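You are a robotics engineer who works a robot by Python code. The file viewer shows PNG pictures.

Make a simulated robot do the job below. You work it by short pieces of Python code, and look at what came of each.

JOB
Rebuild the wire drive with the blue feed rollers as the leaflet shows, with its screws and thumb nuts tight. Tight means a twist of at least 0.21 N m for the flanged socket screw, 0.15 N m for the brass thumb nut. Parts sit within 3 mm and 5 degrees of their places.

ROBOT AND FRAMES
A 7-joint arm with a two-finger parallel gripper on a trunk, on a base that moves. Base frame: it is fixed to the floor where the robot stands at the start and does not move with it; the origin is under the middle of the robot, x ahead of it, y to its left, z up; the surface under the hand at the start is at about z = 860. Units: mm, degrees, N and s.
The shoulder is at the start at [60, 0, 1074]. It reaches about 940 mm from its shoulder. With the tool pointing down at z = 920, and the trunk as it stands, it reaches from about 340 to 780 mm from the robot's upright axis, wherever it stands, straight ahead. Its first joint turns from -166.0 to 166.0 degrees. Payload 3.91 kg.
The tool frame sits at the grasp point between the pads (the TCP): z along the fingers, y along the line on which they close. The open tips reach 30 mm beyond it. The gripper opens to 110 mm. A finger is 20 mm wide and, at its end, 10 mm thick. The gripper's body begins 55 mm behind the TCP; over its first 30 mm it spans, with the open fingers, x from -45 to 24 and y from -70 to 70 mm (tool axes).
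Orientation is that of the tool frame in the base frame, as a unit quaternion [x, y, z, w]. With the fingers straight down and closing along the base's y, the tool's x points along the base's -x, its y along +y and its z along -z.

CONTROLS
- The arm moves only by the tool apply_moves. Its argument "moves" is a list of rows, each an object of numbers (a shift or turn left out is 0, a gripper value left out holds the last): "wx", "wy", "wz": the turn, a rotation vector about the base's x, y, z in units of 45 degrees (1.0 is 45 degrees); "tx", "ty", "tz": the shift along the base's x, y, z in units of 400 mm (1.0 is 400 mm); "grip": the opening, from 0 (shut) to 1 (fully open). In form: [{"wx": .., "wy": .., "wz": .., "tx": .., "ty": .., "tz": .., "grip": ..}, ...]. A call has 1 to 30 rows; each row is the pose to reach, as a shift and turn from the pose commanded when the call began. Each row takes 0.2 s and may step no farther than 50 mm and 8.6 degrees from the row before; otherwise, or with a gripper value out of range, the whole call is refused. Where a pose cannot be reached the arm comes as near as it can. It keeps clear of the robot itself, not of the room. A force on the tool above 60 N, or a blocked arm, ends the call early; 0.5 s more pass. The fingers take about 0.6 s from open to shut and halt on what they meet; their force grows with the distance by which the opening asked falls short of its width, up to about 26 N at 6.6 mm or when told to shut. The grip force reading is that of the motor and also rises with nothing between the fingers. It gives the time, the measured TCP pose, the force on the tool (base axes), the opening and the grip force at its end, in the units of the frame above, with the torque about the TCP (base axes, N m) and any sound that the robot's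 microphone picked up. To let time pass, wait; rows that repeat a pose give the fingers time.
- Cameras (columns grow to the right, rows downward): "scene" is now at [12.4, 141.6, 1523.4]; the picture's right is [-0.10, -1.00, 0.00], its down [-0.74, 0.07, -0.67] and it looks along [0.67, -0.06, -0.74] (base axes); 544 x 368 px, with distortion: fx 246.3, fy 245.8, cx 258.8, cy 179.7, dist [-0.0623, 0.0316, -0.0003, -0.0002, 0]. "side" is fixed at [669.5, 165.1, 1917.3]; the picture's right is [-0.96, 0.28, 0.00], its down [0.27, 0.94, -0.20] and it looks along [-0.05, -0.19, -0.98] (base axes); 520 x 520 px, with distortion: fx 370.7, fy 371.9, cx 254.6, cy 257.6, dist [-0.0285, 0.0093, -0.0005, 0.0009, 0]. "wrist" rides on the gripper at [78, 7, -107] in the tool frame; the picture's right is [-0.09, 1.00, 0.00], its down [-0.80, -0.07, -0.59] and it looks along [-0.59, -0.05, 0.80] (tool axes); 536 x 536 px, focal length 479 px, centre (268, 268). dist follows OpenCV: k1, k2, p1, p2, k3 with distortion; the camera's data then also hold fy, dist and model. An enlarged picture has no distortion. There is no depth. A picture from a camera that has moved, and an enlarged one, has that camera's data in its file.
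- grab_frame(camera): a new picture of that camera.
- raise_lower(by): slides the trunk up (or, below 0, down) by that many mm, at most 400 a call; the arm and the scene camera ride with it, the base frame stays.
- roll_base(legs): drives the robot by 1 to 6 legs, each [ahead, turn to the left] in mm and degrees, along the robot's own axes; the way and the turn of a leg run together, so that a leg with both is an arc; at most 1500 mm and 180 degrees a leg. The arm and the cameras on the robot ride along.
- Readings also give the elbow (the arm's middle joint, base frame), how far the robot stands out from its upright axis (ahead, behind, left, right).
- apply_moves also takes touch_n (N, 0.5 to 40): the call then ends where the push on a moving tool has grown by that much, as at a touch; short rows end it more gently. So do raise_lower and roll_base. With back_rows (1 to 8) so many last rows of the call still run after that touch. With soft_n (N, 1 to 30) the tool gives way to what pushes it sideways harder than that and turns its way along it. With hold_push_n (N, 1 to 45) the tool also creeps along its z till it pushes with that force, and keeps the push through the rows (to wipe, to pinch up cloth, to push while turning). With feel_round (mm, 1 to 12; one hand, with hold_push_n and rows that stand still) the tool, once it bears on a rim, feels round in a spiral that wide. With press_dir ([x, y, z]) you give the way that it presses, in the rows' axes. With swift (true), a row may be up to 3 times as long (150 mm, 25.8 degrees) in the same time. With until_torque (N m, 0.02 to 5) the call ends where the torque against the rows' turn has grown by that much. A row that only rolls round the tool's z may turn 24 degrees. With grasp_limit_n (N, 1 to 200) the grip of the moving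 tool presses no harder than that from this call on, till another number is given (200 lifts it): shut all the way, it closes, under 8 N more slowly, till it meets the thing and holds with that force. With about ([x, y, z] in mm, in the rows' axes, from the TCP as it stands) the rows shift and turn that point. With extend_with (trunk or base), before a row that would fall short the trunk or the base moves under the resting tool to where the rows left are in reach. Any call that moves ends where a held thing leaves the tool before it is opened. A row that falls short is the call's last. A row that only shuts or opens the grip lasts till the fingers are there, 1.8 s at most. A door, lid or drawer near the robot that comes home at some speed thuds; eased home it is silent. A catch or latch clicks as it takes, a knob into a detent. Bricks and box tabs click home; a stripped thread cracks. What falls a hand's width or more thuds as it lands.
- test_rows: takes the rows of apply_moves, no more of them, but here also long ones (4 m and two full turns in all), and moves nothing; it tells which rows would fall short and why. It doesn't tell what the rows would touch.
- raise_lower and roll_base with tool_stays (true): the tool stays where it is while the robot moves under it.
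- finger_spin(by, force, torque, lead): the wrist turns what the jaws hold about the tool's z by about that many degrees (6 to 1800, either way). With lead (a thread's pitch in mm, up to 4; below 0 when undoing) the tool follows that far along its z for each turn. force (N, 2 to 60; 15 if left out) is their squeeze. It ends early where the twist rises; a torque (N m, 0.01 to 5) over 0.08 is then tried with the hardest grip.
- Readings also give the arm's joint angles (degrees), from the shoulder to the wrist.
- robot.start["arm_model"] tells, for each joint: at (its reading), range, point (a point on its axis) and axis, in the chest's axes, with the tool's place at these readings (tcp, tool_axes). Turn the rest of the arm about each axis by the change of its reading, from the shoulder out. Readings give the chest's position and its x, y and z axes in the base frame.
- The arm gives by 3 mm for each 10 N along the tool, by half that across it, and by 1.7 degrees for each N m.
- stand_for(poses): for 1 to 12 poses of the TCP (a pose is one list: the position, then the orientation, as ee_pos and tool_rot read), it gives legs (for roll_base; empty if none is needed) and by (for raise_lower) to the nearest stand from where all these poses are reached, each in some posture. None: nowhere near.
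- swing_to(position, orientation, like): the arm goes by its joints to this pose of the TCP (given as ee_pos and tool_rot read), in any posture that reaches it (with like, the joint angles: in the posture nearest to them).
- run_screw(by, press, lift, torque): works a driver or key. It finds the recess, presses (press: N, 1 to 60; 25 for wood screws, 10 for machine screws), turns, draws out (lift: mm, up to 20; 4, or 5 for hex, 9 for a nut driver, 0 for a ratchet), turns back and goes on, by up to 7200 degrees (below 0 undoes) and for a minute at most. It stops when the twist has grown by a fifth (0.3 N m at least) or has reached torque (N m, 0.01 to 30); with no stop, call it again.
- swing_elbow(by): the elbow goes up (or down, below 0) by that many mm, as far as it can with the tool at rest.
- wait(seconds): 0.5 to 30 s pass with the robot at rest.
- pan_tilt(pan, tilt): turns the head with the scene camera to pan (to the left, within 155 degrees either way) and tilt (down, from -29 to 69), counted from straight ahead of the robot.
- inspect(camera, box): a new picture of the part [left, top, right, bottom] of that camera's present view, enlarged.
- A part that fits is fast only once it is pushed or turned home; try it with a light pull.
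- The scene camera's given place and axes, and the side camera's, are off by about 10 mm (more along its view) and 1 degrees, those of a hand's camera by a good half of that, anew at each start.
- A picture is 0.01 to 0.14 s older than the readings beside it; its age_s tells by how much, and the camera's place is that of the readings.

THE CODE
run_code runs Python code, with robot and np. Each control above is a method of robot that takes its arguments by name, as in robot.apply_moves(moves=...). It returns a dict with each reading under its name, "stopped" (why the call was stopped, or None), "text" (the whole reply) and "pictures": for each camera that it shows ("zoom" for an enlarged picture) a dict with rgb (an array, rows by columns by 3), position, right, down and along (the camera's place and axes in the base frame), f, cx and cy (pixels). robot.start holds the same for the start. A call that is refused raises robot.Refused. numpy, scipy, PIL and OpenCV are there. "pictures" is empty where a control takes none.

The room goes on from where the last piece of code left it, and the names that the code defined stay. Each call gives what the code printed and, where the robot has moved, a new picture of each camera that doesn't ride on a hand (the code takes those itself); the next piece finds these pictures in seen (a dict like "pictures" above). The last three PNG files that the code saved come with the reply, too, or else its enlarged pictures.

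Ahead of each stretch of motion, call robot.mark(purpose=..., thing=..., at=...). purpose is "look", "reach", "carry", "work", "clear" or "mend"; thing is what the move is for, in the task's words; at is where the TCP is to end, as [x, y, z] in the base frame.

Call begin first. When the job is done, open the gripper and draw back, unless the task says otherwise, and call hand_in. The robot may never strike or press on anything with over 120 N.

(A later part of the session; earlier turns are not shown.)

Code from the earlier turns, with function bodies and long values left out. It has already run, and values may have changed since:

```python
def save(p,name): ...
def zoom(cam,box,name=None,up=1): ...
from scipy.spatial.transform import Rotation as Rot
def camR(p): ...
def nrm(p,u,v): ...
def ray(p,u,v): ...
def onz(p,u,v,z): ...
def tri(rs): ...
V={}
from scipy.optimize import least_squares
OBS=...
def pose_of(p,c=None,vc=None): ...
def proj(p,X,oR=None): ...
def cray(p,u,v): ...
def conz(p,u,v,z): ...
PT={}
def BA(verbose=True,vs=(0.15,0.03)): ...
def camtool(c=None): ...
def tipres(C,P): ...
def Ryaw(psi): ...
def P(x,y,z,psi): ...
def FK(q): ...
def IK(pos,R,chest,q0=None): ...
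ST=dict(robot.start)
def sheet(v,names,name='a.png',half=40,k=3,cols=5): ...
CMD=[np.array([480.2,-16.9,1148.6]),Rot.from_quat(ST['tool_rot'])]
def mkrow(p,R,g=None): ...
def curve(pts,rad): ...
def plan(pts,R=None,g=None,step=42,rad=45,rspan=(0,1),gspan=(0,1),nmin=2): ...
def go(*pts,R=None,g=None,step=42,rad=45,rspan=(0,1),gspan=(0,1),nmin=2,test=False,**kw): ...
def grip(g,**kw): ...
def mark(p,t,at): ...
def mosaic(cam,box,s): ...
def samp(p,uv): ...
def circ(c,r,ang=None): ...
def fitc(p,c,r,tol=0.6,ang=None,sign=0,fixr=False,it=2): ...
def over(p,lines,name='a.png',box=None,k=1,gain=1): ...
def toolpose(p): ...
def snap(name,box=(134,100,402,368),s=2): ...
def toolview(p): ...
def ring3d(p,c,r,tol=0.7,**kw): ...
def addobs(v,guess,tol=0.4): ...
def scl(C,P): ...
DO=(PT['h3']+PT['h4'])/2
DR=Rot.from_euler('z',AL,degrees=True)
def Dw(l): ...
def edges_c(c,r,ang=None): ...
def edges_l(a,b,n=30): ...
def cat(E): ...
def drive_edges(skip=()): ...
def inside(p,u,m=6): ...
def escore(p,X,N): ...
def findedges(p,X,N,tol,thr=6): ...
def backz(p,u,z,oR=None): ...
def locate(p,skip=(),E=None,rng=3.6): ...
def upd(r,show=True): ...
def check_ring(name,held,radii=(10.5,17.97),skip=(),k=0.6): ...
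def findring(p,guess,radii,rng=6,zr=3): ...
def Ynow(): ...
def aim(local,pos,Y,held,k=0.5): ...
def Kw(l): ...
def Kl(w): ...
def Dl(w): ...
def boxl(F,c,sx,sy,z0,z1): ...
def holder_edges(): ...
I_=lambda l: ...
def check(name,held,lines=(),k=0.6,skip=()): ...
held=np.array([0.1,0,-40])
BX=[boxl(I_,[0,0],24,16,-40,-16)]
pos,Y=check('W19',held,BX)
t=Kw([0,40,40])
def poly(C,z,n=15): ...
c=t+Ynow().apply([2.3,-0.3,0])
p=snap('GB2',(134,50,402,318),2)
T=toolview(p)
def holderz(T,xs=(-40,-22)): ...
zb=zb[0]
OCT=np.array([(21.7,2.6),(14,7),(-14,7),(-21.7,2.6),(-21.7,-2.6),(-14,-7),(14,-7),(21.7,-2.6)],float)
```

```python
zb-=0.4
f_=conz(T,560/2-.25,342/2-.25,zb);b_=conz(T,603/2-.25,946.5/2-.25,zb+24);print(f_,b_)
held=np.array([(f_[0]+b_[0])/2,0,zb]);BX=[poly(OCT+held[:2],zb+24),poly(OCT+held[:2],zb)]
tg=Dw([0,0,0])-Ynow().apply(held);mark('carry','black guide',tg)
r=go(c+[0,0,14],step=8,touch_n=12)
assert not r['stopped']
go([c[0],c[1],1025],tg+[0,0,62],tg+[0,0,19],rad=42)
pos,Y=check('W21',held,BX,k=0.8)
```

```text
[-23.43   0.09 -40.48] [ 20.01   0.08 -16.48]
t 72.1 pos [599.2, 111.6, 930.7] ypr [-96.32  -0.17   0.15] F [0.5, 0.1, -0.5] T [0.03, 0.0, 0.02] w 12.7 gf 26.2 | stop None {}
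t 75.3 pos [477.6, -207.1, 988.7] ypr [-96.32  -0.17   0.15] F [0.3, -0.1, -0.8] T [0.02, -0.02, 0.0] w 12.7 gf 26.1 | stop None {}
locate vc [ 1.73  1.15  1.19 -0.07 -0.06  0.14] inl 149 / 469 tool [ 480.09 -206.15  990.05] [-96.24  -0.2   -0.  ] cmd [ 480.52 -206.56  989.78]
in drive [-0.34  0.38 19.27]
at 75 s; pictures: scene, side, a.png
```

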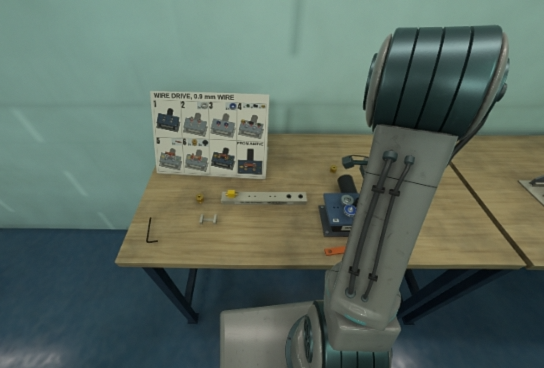

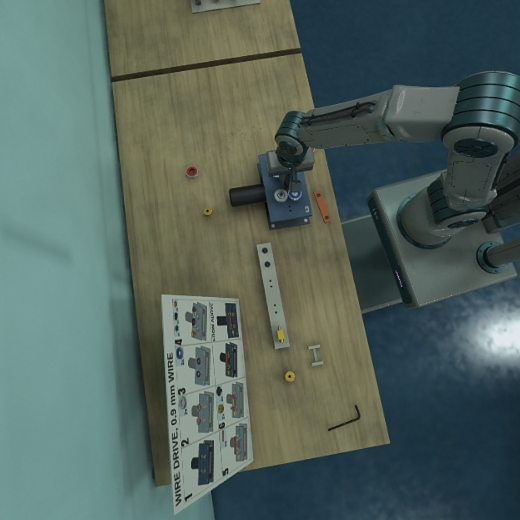

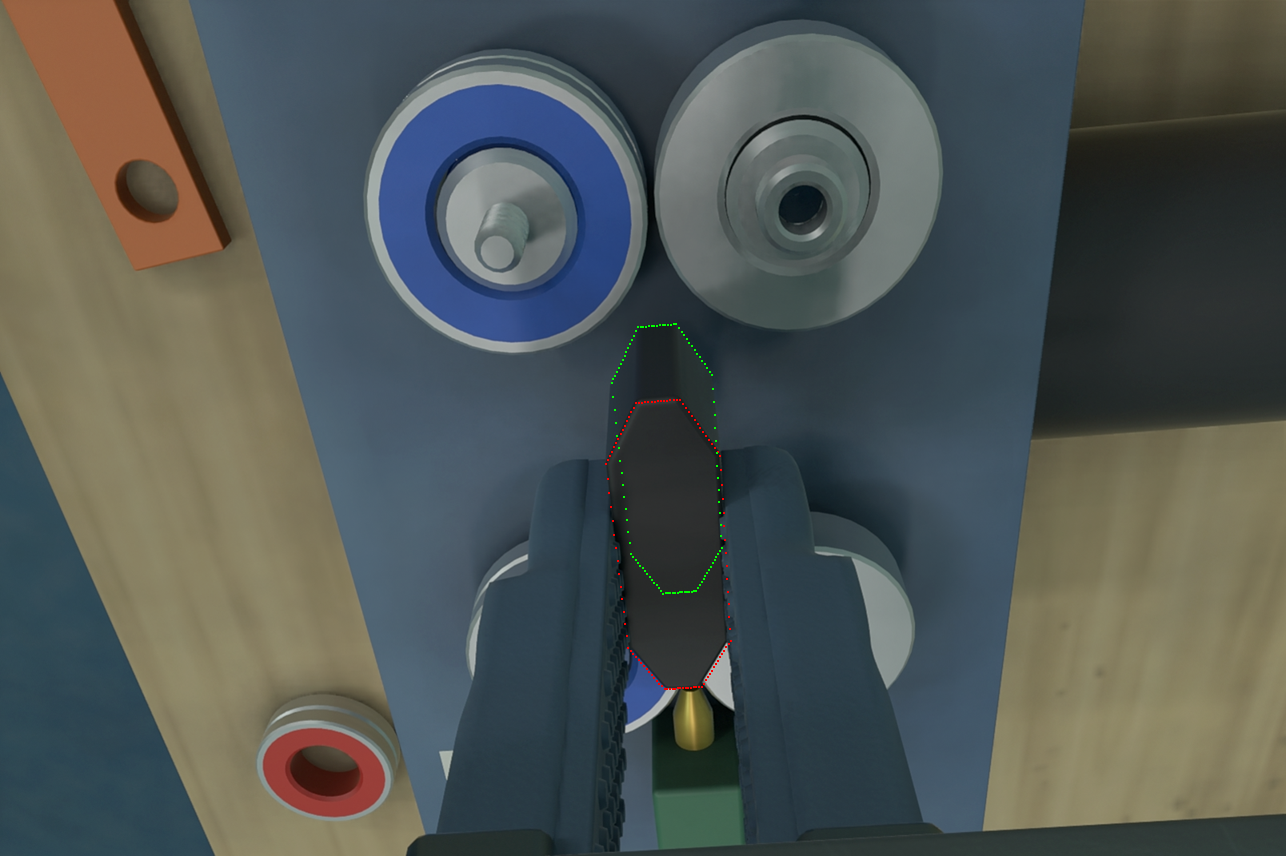

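```python
tg=aim([0,0,0],pos,Y,held)
r=go([tg[0],tg[1],pos[2]-4],tg+[0,0,-3.5],step=4,rad=1,touch_n=14)
pos,Y=check('W22',held,BX)
```

```text
t 77.3 pos [478.7, -206.4, 969.5] ypr [-96.32  -0.17   0.15] F [-0.5, 0.7, 8.9] T [0.03, 0.08, 0.01] w 12.7 gf 25.8 | stop None {'heard': 'snap'}
locate vc [ 1.5   0.53  0.87  0.01 -0.08  0.1 ] inl 144 / 416 tool [ 480.45 -206.81  970.07] [-96.25  -0.25   0.03] cmd [ 480.38 -206.56  967.28]
in drive [ 0.13 -0.21 -0.71]
at 77 s; pictures: scene, side, a.png
```

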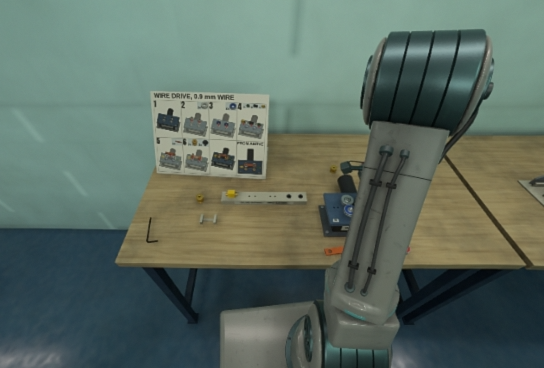

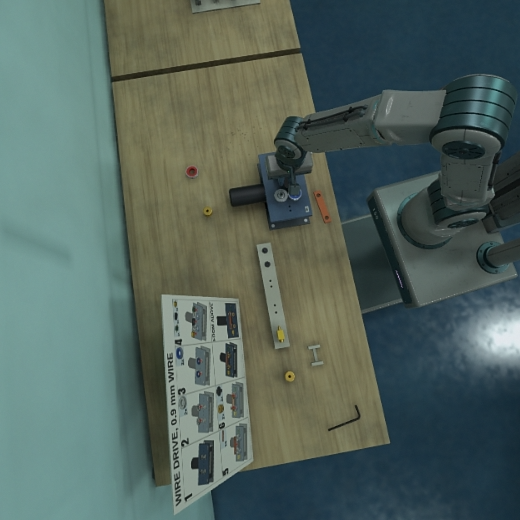

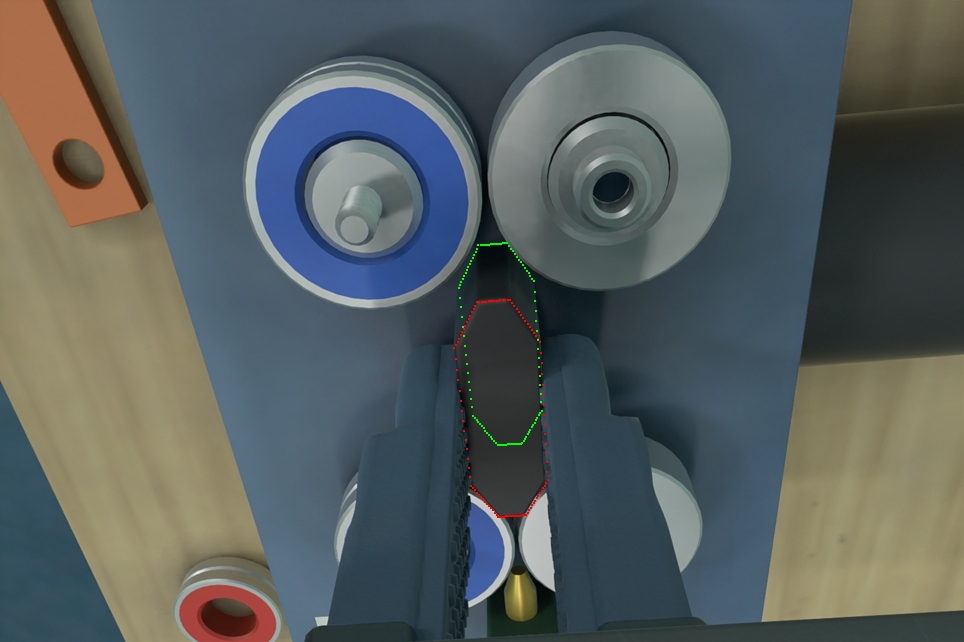

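```python
c=CMD[0].copy();c[2]=pos[2]+1.5;z0=pos[2]
mark('work','black guide',c);go(c,step=3)
pos,Y=check('W23',held,BX);assert pos[2]-z0<0.6
t=Kw([0,110,40.5])
mark('clear','black guide',[c[0],c[1],1010]);grip(28)
mark('reach','yellow guide',t)
go([c[0],c[1],1022],t+[0,0,80],t+[0,0,22],rad=40)
p=snap('GY',(134,50,402,318),2);T=toolview(p)
over(T,[boxl(I_,[0,0],24,16,-62.5,-38.5)],'a.png',k=2)
```

```text
t 78.0 pos [478.7, -206.3, 969.6] ypr [-96.32  -0.09   0.08] F [0.4, -2.4, -4.6] T [-0.02, -0.03, 0.01] w 12.7 gf 26.0 | stop None {}
locate vc [ 1.55  0.36  0.97  0.04 -0.06  0.1 ] inl 147 / 416 tool [ 480.49 -206.78  970.05] [-96.24  -0.19  -0.02] cmd [ 480.38 -206.56  971.57]
in drive [ 0.12 -0.22 -0.73]
t 79.0 pos [478.9, -206.1, 969.5] ypr [-96.32  -0.17   0.15] F [0.9, 0.2, -0.3] T [-0.01, -0.01, 0.02] w 28.0 gf 0.1 | stop None {'mean force': [0.06, -0.01, -0.05]}
t 82.4 pos [607.8, 183.0, 941.3] ypr [-96.32  -0.09   0.08] F [0.2, 0.1, -0.9] T [0.01, 0.01, -0.02] w 28.0 gf 0.0 | stop None {}
at 82 s; pictures: scene, side, a.png
```

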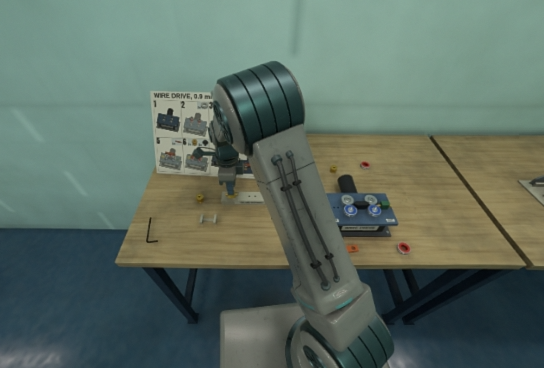

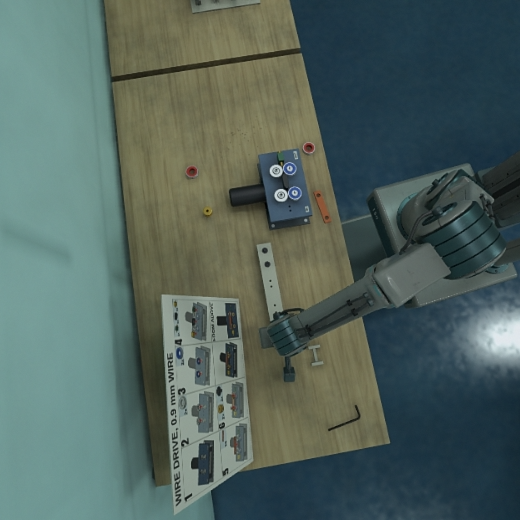

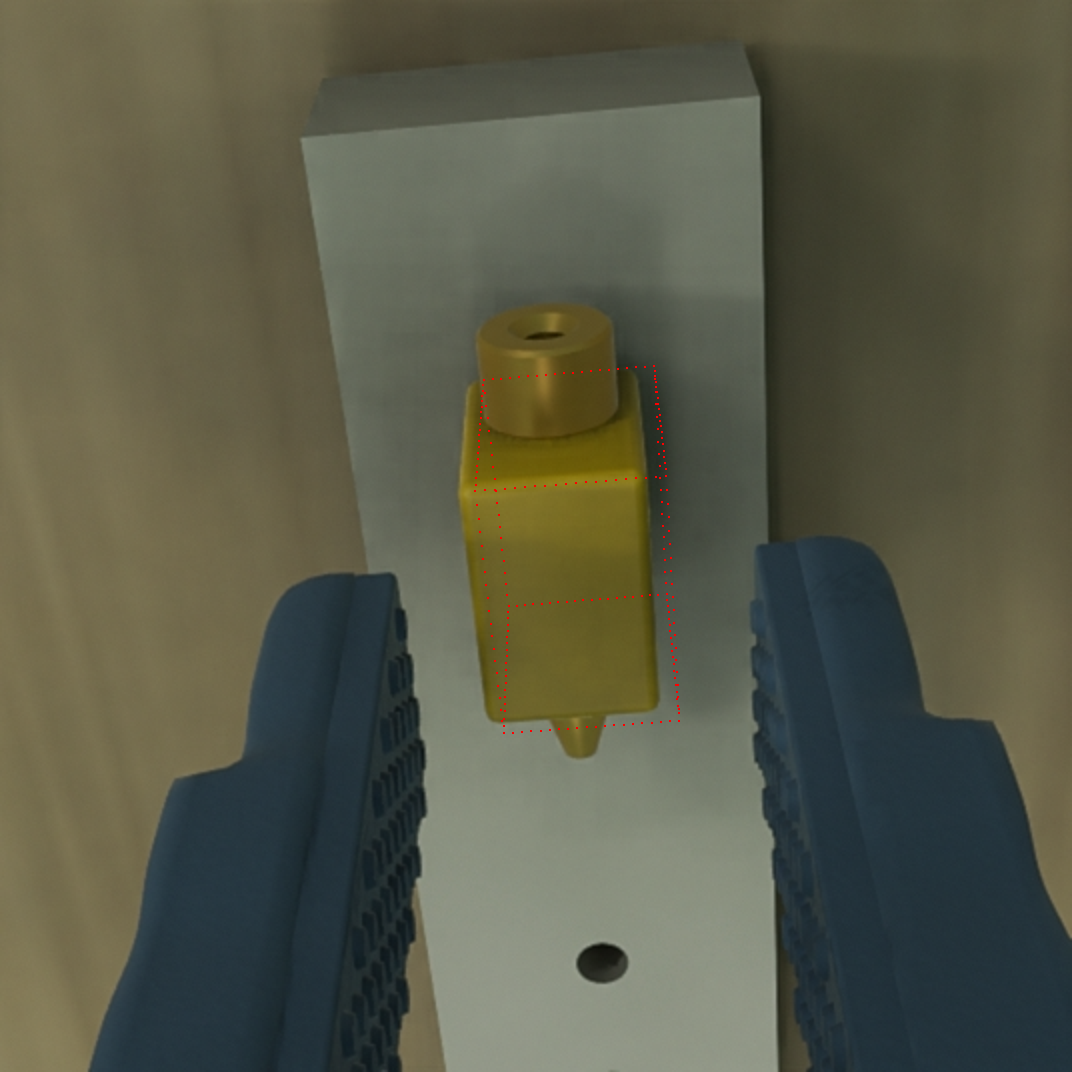

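```python
c=t+Ynow().apply([0,-1.0,-0.5]);go(c,step=15);grip(0)
p=snap('GY2',(134,50,402,318),2);T=toolview(p);zb=holderz(T,(-33,-18));print(zb);zb=zb[0]
over(T,[boxl(I_,[0,0],24,16,zb,zb+24),poly([(-35,20),(-35,-20),(60,-20),(60,20)],zb,40),circ([60,0,zb],2.8)],'a.png',k=2)
```

```text
t 83.3 pos [606.7, 181.9, 919.1] ypr [-96.32  -0.09   0.08] F [0.4, 0.7, 0.6] T [0.01, 0.02, 0.01] w 28.0 gf 0.2 | stop None {}
t 83.9 pos [606.3, 182.4, 919.5] ypr [-96.32  -0.09   0.08] F [-1.6, -1.1, 0.9] T [0.01, 0.01, 0.02] w 15.3 gf 25.8 | stop None {'mean force': [-0.1, -0.01, 0.82]}
(np.float64(-41.34902693701554), [np.float64(-19.152499999999968), np.float64(20.70500000000005)])
at 84 s; pictures: scene, side, a.png
```

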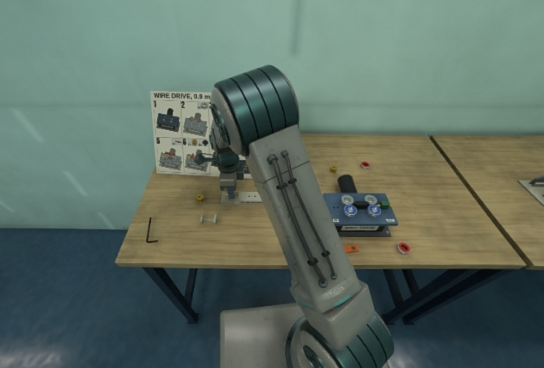

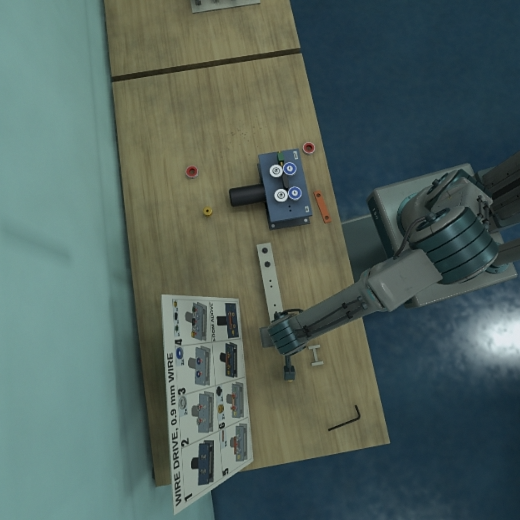

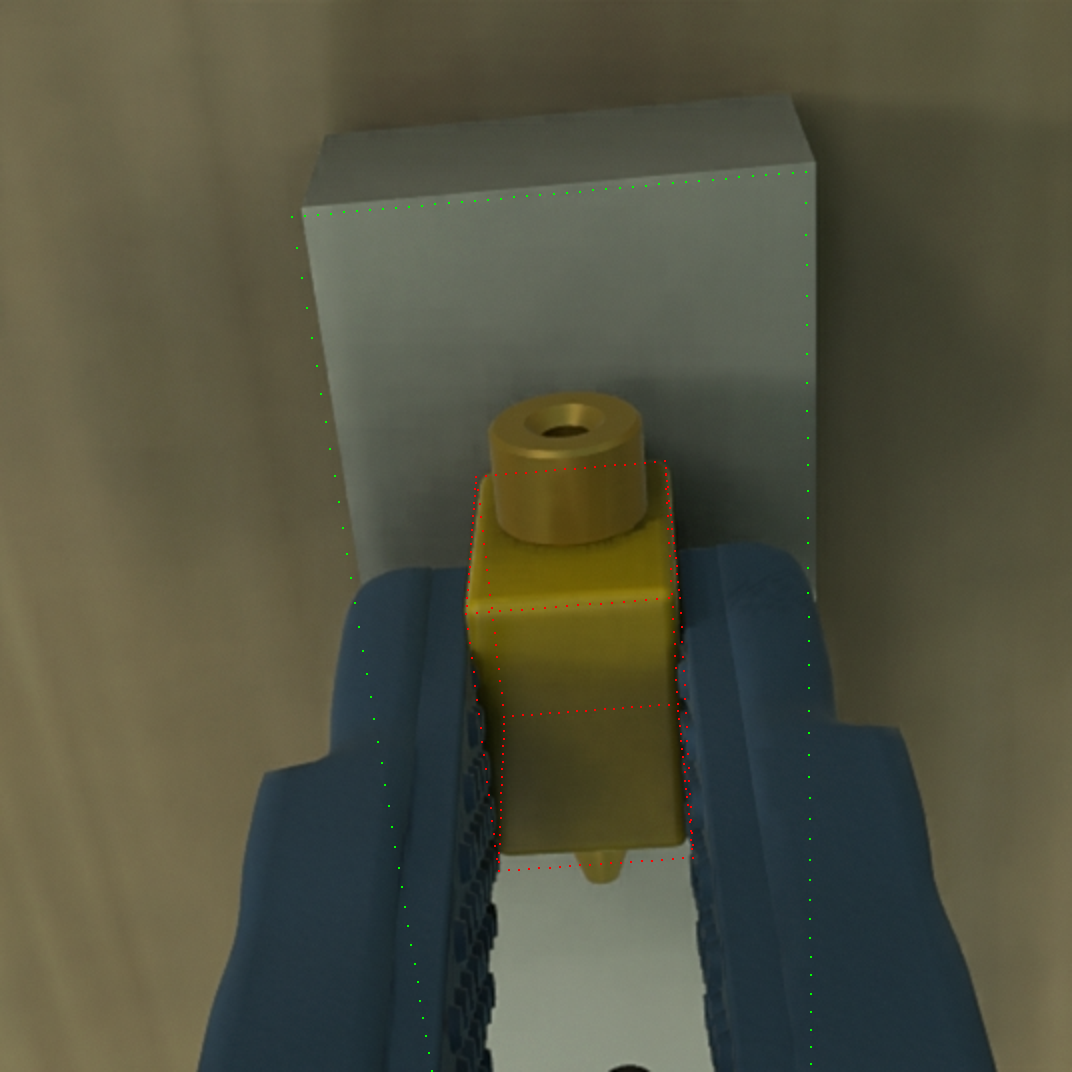

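```python
held=np.array([-0.65,0,zb]);BX=[boxl(I_,held[:2],24,16,zb,zb+24)]
tg=Dw([0,72.1,0])-Ynow().apply(held);mark('carry','yellow guide',tg)
r=go(c+[0,0,14],step=8,touch_n=12)
assert not r['stopped']
go([c[0],c[1],1000],tg+[0,0,55],tg+[0,0,17],rad=38)
pos,Y=check('W24',held,BX,k=0.8)
```

```text
t 84.8 pos [606.9, 183.0, 932.5] ypr [-96.32  -0.17   0.15] F [1.0, -0.4, 0.3] T [-0.01, -0.02, 0.0] w 15.3 gf 26.2 | stop None {}
t 88.0 pos [485.9, -133.6, 987.9] ypr [-96.32  -0.09   0.08] F [1.0, -0.7, 0.3] T [0.04, -0.01, 0.01] w 15.2 gf 26.1 | stop None {}
locate vc [ 0.41 -2.53 -0.28 -0.14 -0.1  -0.05] inl 115 / 368 tool [ 487.21 -137.13  988.65] [-96.26  -0.18  -0.05] cmd [ 488.58 -133.85  988.65]
in drive [-0.87 68.67 17.  ]
at 88 s; pictures: scene, side, a.png
```

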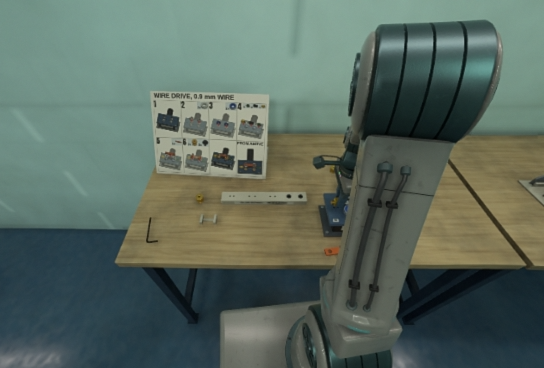

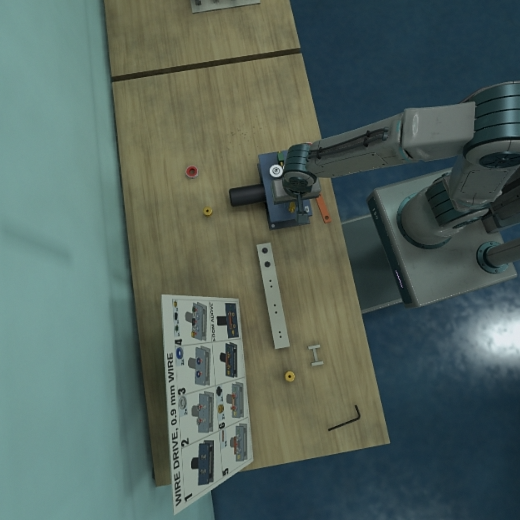

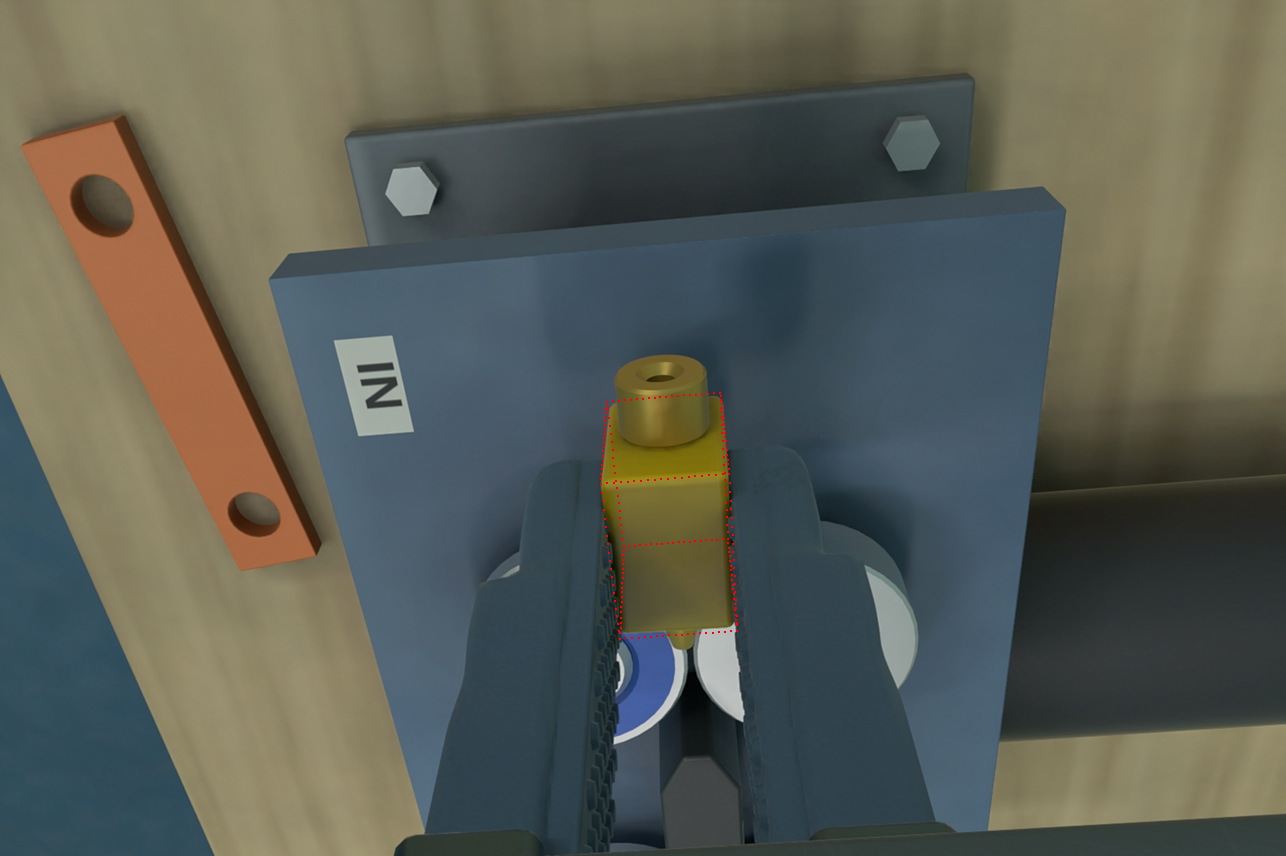

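```python
def fkpos(l=None):
    l=ST if l is None else l;return FK(l['joint angles'])[0]@np.array(l['chest axes'])+l['chest position']
print(fkpos(),pos)
p=V['W24'];over(p,[drive_edges()[0],np.array([PT['boltF'],PT['boltB'],PT['bL'],PT['bR']])],k=1)
```

```text
[ 485.05 -133.83  987.53] [ 487.21 -137.13  988.65]
at 88 s; pictures: a.png
```

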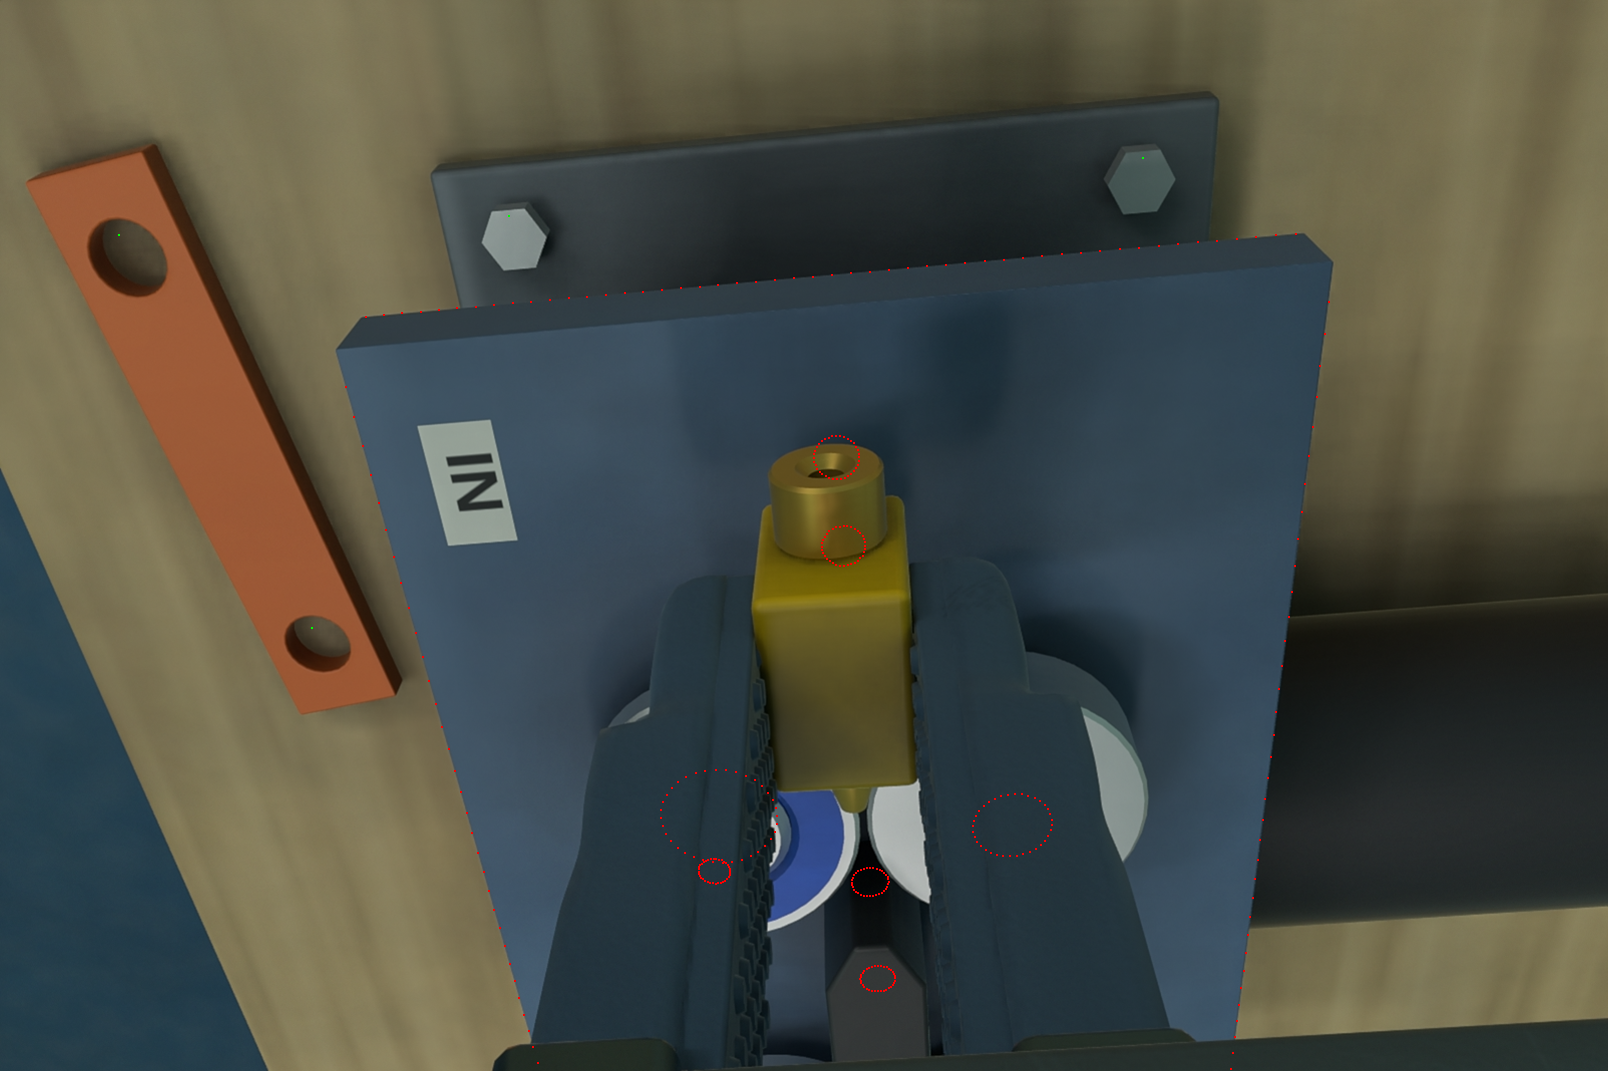

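```python
_de=drive_edges
def drive_edges(skip=()):
    return cat([_de(skip),edges_l(Dw([-57.87,100,-10]),Dw([57.87,100,-10]),50),edges_l(Dw([-57.87,100,-10]),Dw([-57.87,-100,-10]),50)])
pos,Y=locate(p);print(Dl(pos+Y.apply(held)))
over(p,[drive_edges()[0],np.array([PT['boltF'],PT['boltB'],PT['bL'],PT['bR']])],box=(0,80,1400,760))
```

```text
locate vc [ 0.42 -2.53 -0.28 -0.14 -0.1  -0.05] inl 115 / 453 tool [ 487.21 -137.13  988.65] [-96.26  -0.18  -0.05] cmd [ 488.58 -133.85  988.65]
[-0.87 68.67 17.  ]
at 88 s; pictures: a.png
```

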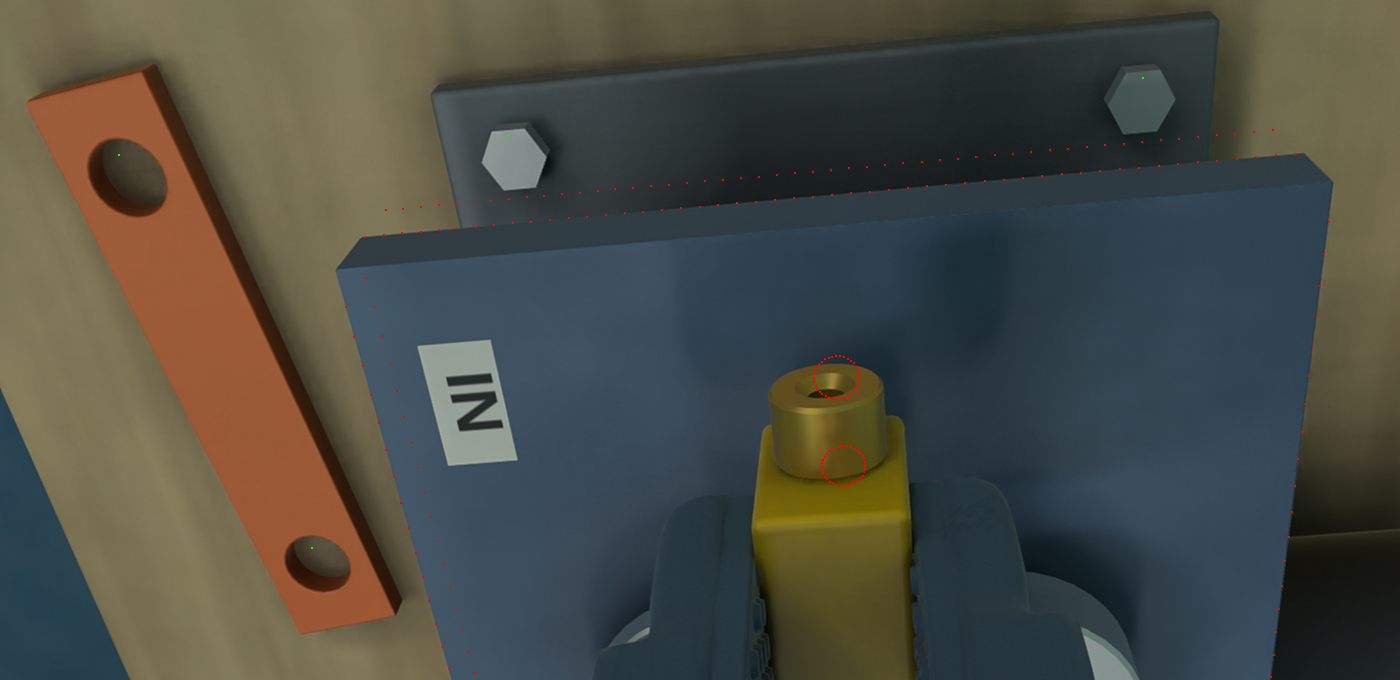

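```python
def refine(p,E,tols=(0.6,0.4,0.25),thr=6):
    X,N=E
    for tol in tols:
        u,ok=findedges(p,X,N,tol,thr)
        def f(v): return np.r_[((backz(p,u[ok],X[ok,2],pose_of(p,None,v))-X[ok])*N[ok]).sum(1)/0.08,v[:3]/2,v[3:]/0.15]
        s=least_squares(f,p['vc'],loss='cauchy');p['vc']=s.x
    tp=toolpose(p);print('refine',p['vc'],(np.abs(s.fun[:-6])<1.5).sum(),tp[0]);return tp[0],tp[1]*Ryaw(0).inv()
def pnp(p,XU):
    X=np.array([a for a,b in XU]);U=np.array([b for a,b in XU],float)
    s=least_squares(lambda v:np.r_[(proj(p,X,pose_of(p,None,v))-U).ravel(),v[:3]/2,v[3:]/0.15],np.zeros(6));p['vc']=s.x;print('pnp',s.x,s.fun[:-6],toolpose(p)[0])
pnp(p,[(Dw([-57.87,100.05,0]),(336.5,349)),(Dw([57.87,100.05,0]),(1333,263)),(PT['boltF'],(514,239)),(PT['boltB'],(1141.5,181)),(PT['bL'],(127.5,257)),(PT['bR'],(317.5,643.5))])
pos,Y=refine(p,_de(),thr=3);print(Dl(pos+Y.apply(held)))
for uv in [(362,317),(1304,233.5)]:
    o,d=cray(p,*uv);o=Dl(o);d=DR.inv().apply(d);print(o+d*(100-o[1])/d[1])
LAB=[Dl(conz(p,*uv,DO[2])) for uv in [(417.5,425.5),(490,419.5),(517,540),(448,545.5)]];print(LAB)
```

```text
pnp [ 0.78  1.31 -0.12 -0.2  -0.07 -0.02] [-0.6   0.03  0.25 -0.99  0.38 -0.31 -0.14  1.6   0.18  0.22  0.06 -0.34] [ 487.57 -133.42  988.91]
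refine [ 0.29  0.78 -0.17 -0.09 -0.25 -0.03] 127 [ 487.39 -133.72  988.66]
[-0.96 72.12 17.01]
[-57.55 100.   -11.69]
[ 57.72 100.   -11.34]
[array([-50.46,  89.96,   0.  ]), array([-41.51,  89.93,   0.  ]), array([-41.54,  73.89,   0.  ]), array([-50.51,  73.9 ,   0.  ])]
at 88 s; pictures: none, as the robot has not moved
```

```python
def drive_edges(skip=()):
    return cat([_de(skip),edges_l(Dw([-57.87,100,-11.7]),Dw([57.87,100,-11.7]),30)]+[edges_l(Dw(LAB[i]),Dw(LAB[(i+1)%4]),12) for i in range(4)])
go(aim([0,72.1,10.5],pos,Y,held),step=6)
pos,Y=check('W25',held,BX)
assert np.linalg.norm(Dl(pos+Y.apply(held))[:2]-[0,72.1])<1.3
tg=aim([0,72.1,0],pos,Y,held)
go([tg[0],tg[1],pos[2]-1],tg+[0,0,-3.3],step=3.5,rad=1,touch_n=14)
pos,Y=check('W26',held,BX)
```

```text
t 88.9 pos [486.5, -133.7, 980.4] ypr [-96.32  -0.09   0.08] F [0.0, 0.0, 0.2] T [-0.02, -0.03, 0.0] w 15.2 gf 26.1 | stop None {}
locate vc [ 1.79  0.75 -0.81 -0.07 -0.22 -0.06] inl 188 / 441 tool [ 488.88 -133.66  982.18] [-96.25  -0.28  -0.11] cmd [ 488.34 -133.85  982.14]
in drive [ 0.48 72.27 10.53]
t 90.5 pos [485.9, -134.1, 971.5] ypr [-96.49  -0.09   0.08] F [0.4, 0.2, 11.1] T [0.06, 0.16, 0.01] w 14.8 gf 26.7 | stop None {'heard': 'snap'}
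locate vc [ 1.36  1.2  -0.33 -0.04 -0.2   0.06] inl 182 / 410 tool [ 488.45 -133.84  971.78] [-96.3   -0.15  -0.03] cmd [ 488.38 -133.77  968.35]
in drive [-0.02 72.08  0.14]
at 91 s; pictures: scene, side, a.png
```

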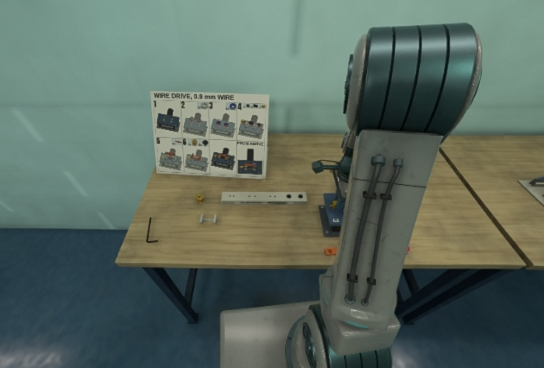

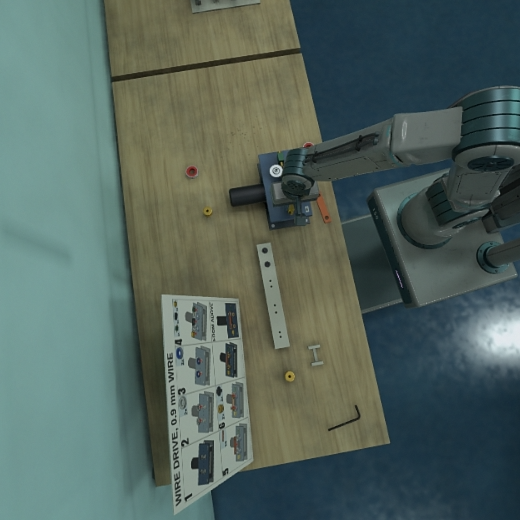

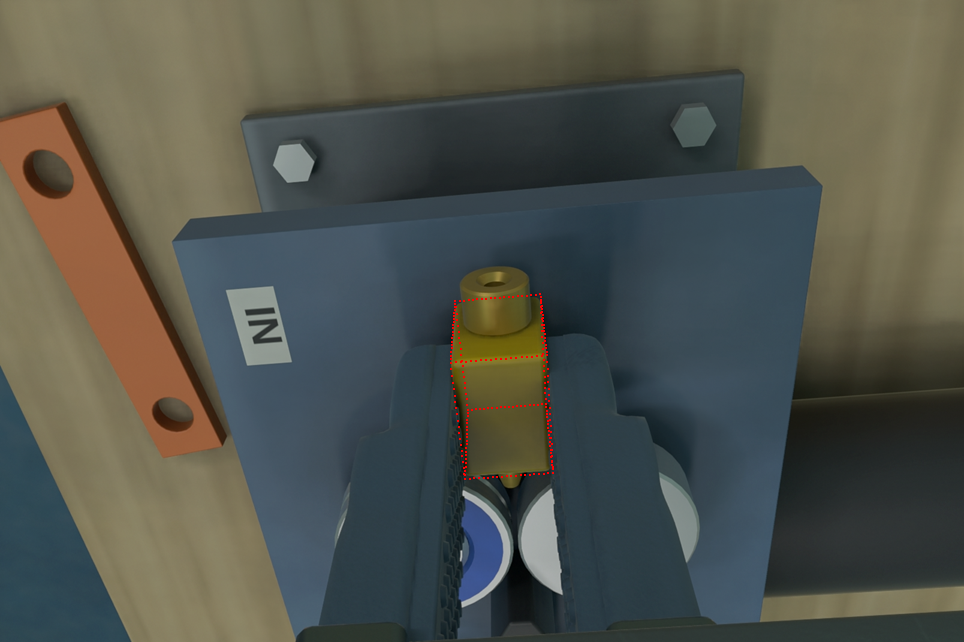

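```python
c=CMD[0].copy();c[2]=pos[2]+1.4;z0=pos[2]
mark('work','yellow guide',c);go(c,step=3)
pos,Y=check('W27',held,BX);print('rise',pos[2]-z0)
p=V['W24']
for n,uv in [('bL',(127.5,257)),('bR',(317.5,643.5))]:
    a=fitc(p,conz(p,*uv,PT[n][2]),6.4,0.6);print(a)
    X,e=tri([cray(p,*proj(p,a[0]))]+[cray(V[v],*OBS[v][n]) for v in ('S0','D0','W0')]);print(n,X,e,PT[n]);PT[n]=X
BO=(PT['bL']+PT['bR'])/2;d=PT['bL']-PT['bR'];BA_=np.degrees(np.arctan2(-d[0],d[1]));BR=Rot.from_euler('z',BA_,degrees=True);print(BO,BA_,Dl(BO))
for uv in [(26,182),(146,151),(394,693.5),(302,714)]: print(BR.inv().apply(conz(p,*uv,BO[2])-BO))
Bw=lambda l:BO+BR.apply(l)
over(p,[boxl(Bw,[0,0],20,98,-6,0)],box=(0,120,440,740),k=2)
print(ST['joint angles'])
```

```text
t 91.2 pos [485.9, -134.1, 971.5] ypr [-96.32  -0.09   0.08] F [0.4, -0.2, -1.3] T [0.01, 0.06, 0.0] w 14.8 gf 25.9 | stop None {}
locate vc [ 1.14  1.31 -0.38 -0.07 -0.27  0.07] inl 183 / 410 tool [ 488.41 -133.82  971.78] [-96.28  -0.22  -0.07] cmd [ 488.38 -133.77  973.18]
in drive [-0.01 72.08  0.13]
rise -0.008950357802177678
(array([381.94, -96.74, 864.38]), np.float64(6.041608250177836), 0.9)
bL [381.7  -96.75 864.41] [np.float64(0.2277724336596027), np.float64(0.16387461489133126), np.float64(0.22412164529222442), np.float64(0.15253049989088446)] [381.57 -96.74 864.38]
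(array([ 383.82, -168.51,  864.36]), np.float64(6.033587863239194), 0.8333333333333334)
bR [ 383.45 -168.91  863.79] [np.float64(0.12959473834448543), np.float64(0.03167116359229882), np.float64(0.14153296605831797), np.float64(0.02538469841287954)] [ 383.39 -168.7   864.36]
[ 382.57 -132.83  864.1 ] 1.3871841695173113 [-105.47   60.78  -66.2 ]
[-9.53 49.8   0.  ]
[10.6 49.8  0. ]
[ 10.01 -49.25   0.  ]
[ -9.16 -49.71   0.  ]
[-1.2, 16.9, -24.5, 126.8, 11.2, 38.4, 65.1]
at 91 s; pictures: scene, side, a.png
```

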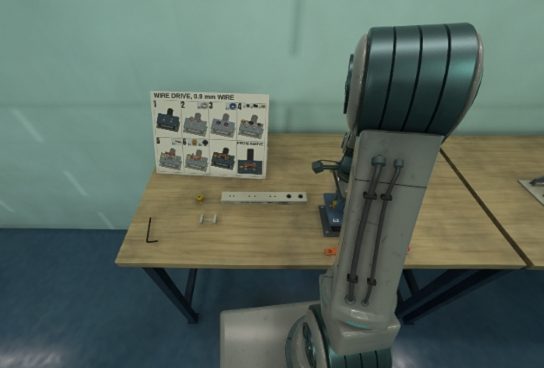

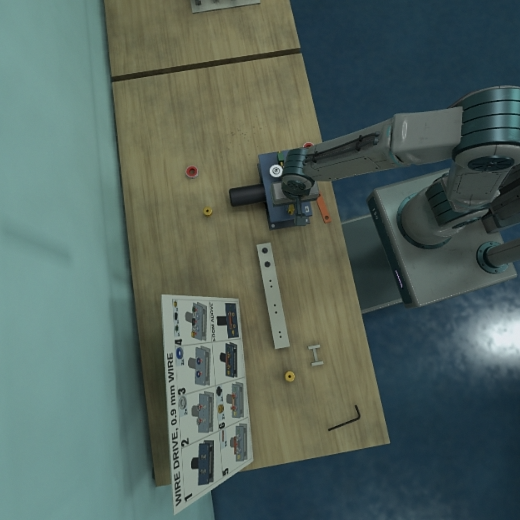

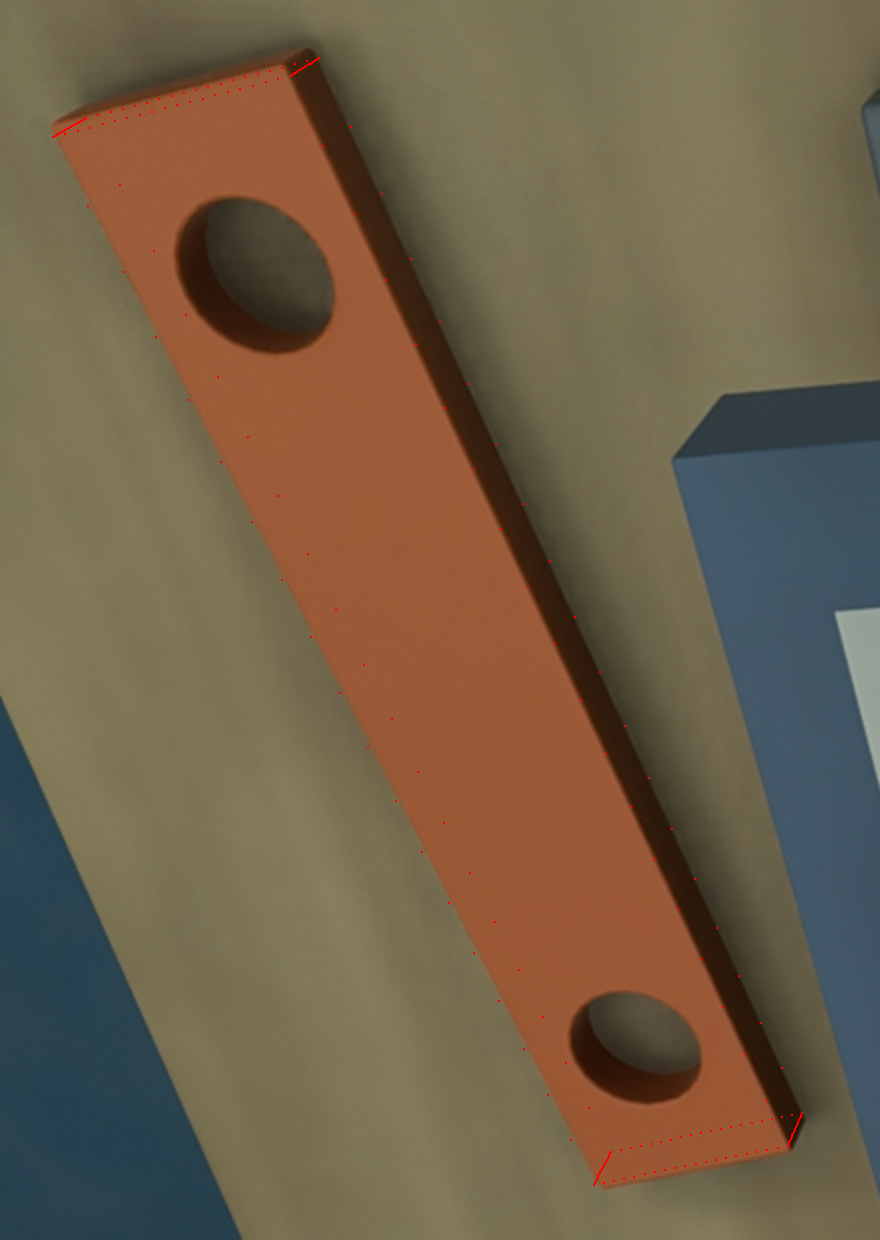

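```python
c=CMD[0].copy();t=Bw([2.5,0,25.2])
mark('clear','yellow guide',[c[0],c[1],1010]);grip(28)
mark('reach','orange bar',t)
go([c[0],c[1],1028],[t[0],t[1],1025],t+[0,0,17],rad=35,R=BA_,g=110,rspan=(0.1,0.63),gspan=(0.2,0.65))
print(ST['joint angles'],fkpos(),CMD[0])
p=snap('BAR',(0,0,536,357),3)
def bar_edges():
    C=[[10,49.9,0],[10,-49.9,0],[-10,-49.9,0],[-10,49.9,0]]
    return cat([edges_c([0,36,0],6.05,np.arange(0,360,6)),edges_c([0,-36,0],6.05,np.arange(0,360,6))])
def fitobj(T,E,x0,rng=4,zr=3,tilt=0.2):
    X,N=E;g=np.arange(-rng,rng+.01,0.3);x0=np.r_[x0,np.zeros(6-len(x0))]
    tf=lambda x:(Rot.from_rotvec(np.radians(x[3:])).apply(X)+x[:3],Rot.from_rotvec(np.radians(x[3:])).apply(N))
    X0,N0=tf(x0);D=np.array([(a,b,c) for a in g for b in g for c in np.arange(-zr,zr+.1,0.75)])
    sc=np.concatenate([escore(T,X0[None]+D[i:i+1000,None],N0[None]) for i in range(0,len(D),1000)]);x=x0.copy();x[:3]+=D[sc.argmax()]
    for tol in (0.7,0.4,0.25):
        u,ok=findedges(T,*tf(x),tol)
        def f(x):
            A,B=tf(x);return np.r_[((backz(T,u[ok],A[ok,2])-A[ok])*B[ok]).sum(1)/0.06,(x[3:5]-x0[3:5])/tilt,(x[5]-x0[5])/10]
        s=least_squares(f,x,loss='cauchy');x=s.x
    print('obj',x,(np.abs(s.fun)<1.5).sum(),'/',len(X));over(T,[tf(x)[0]],k=0.8);return x
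x=fitobj(toolview(p),bar_edges(),[-2.5,0,-42])
```

```text
t 91.8 pos [487.3, -132.9, 972.8] ypr [-96.32  -0.09   0.08] F [0.5, -0.4, -0.3] T [-0.01, -0.01, -0.04] w 27.7 gf 0.2 | stop None {'mean force': [0.42, -0.11, -1.23]}
t 97.3 pos [383.1, -133.2, 903.9] ypr [ 1.38 -0.11  0.  ] F [-0.3, -0.5, -0.5] T [0.01, -0.03, 0.01] w 109.9 gf 0.0 | stop None {}
[11.9, 16.7, -16.9, 145.6, 14.9, 18.8, -43.5] [ 383.31 -133.2   903.63] [ 385.07 -132.77  906.3 ]
obj [ -1.97   1.94 -40.67  -0.07   1.31   0.08] 116 / 120
at 97 s; pictures: scene, side, a.png
```

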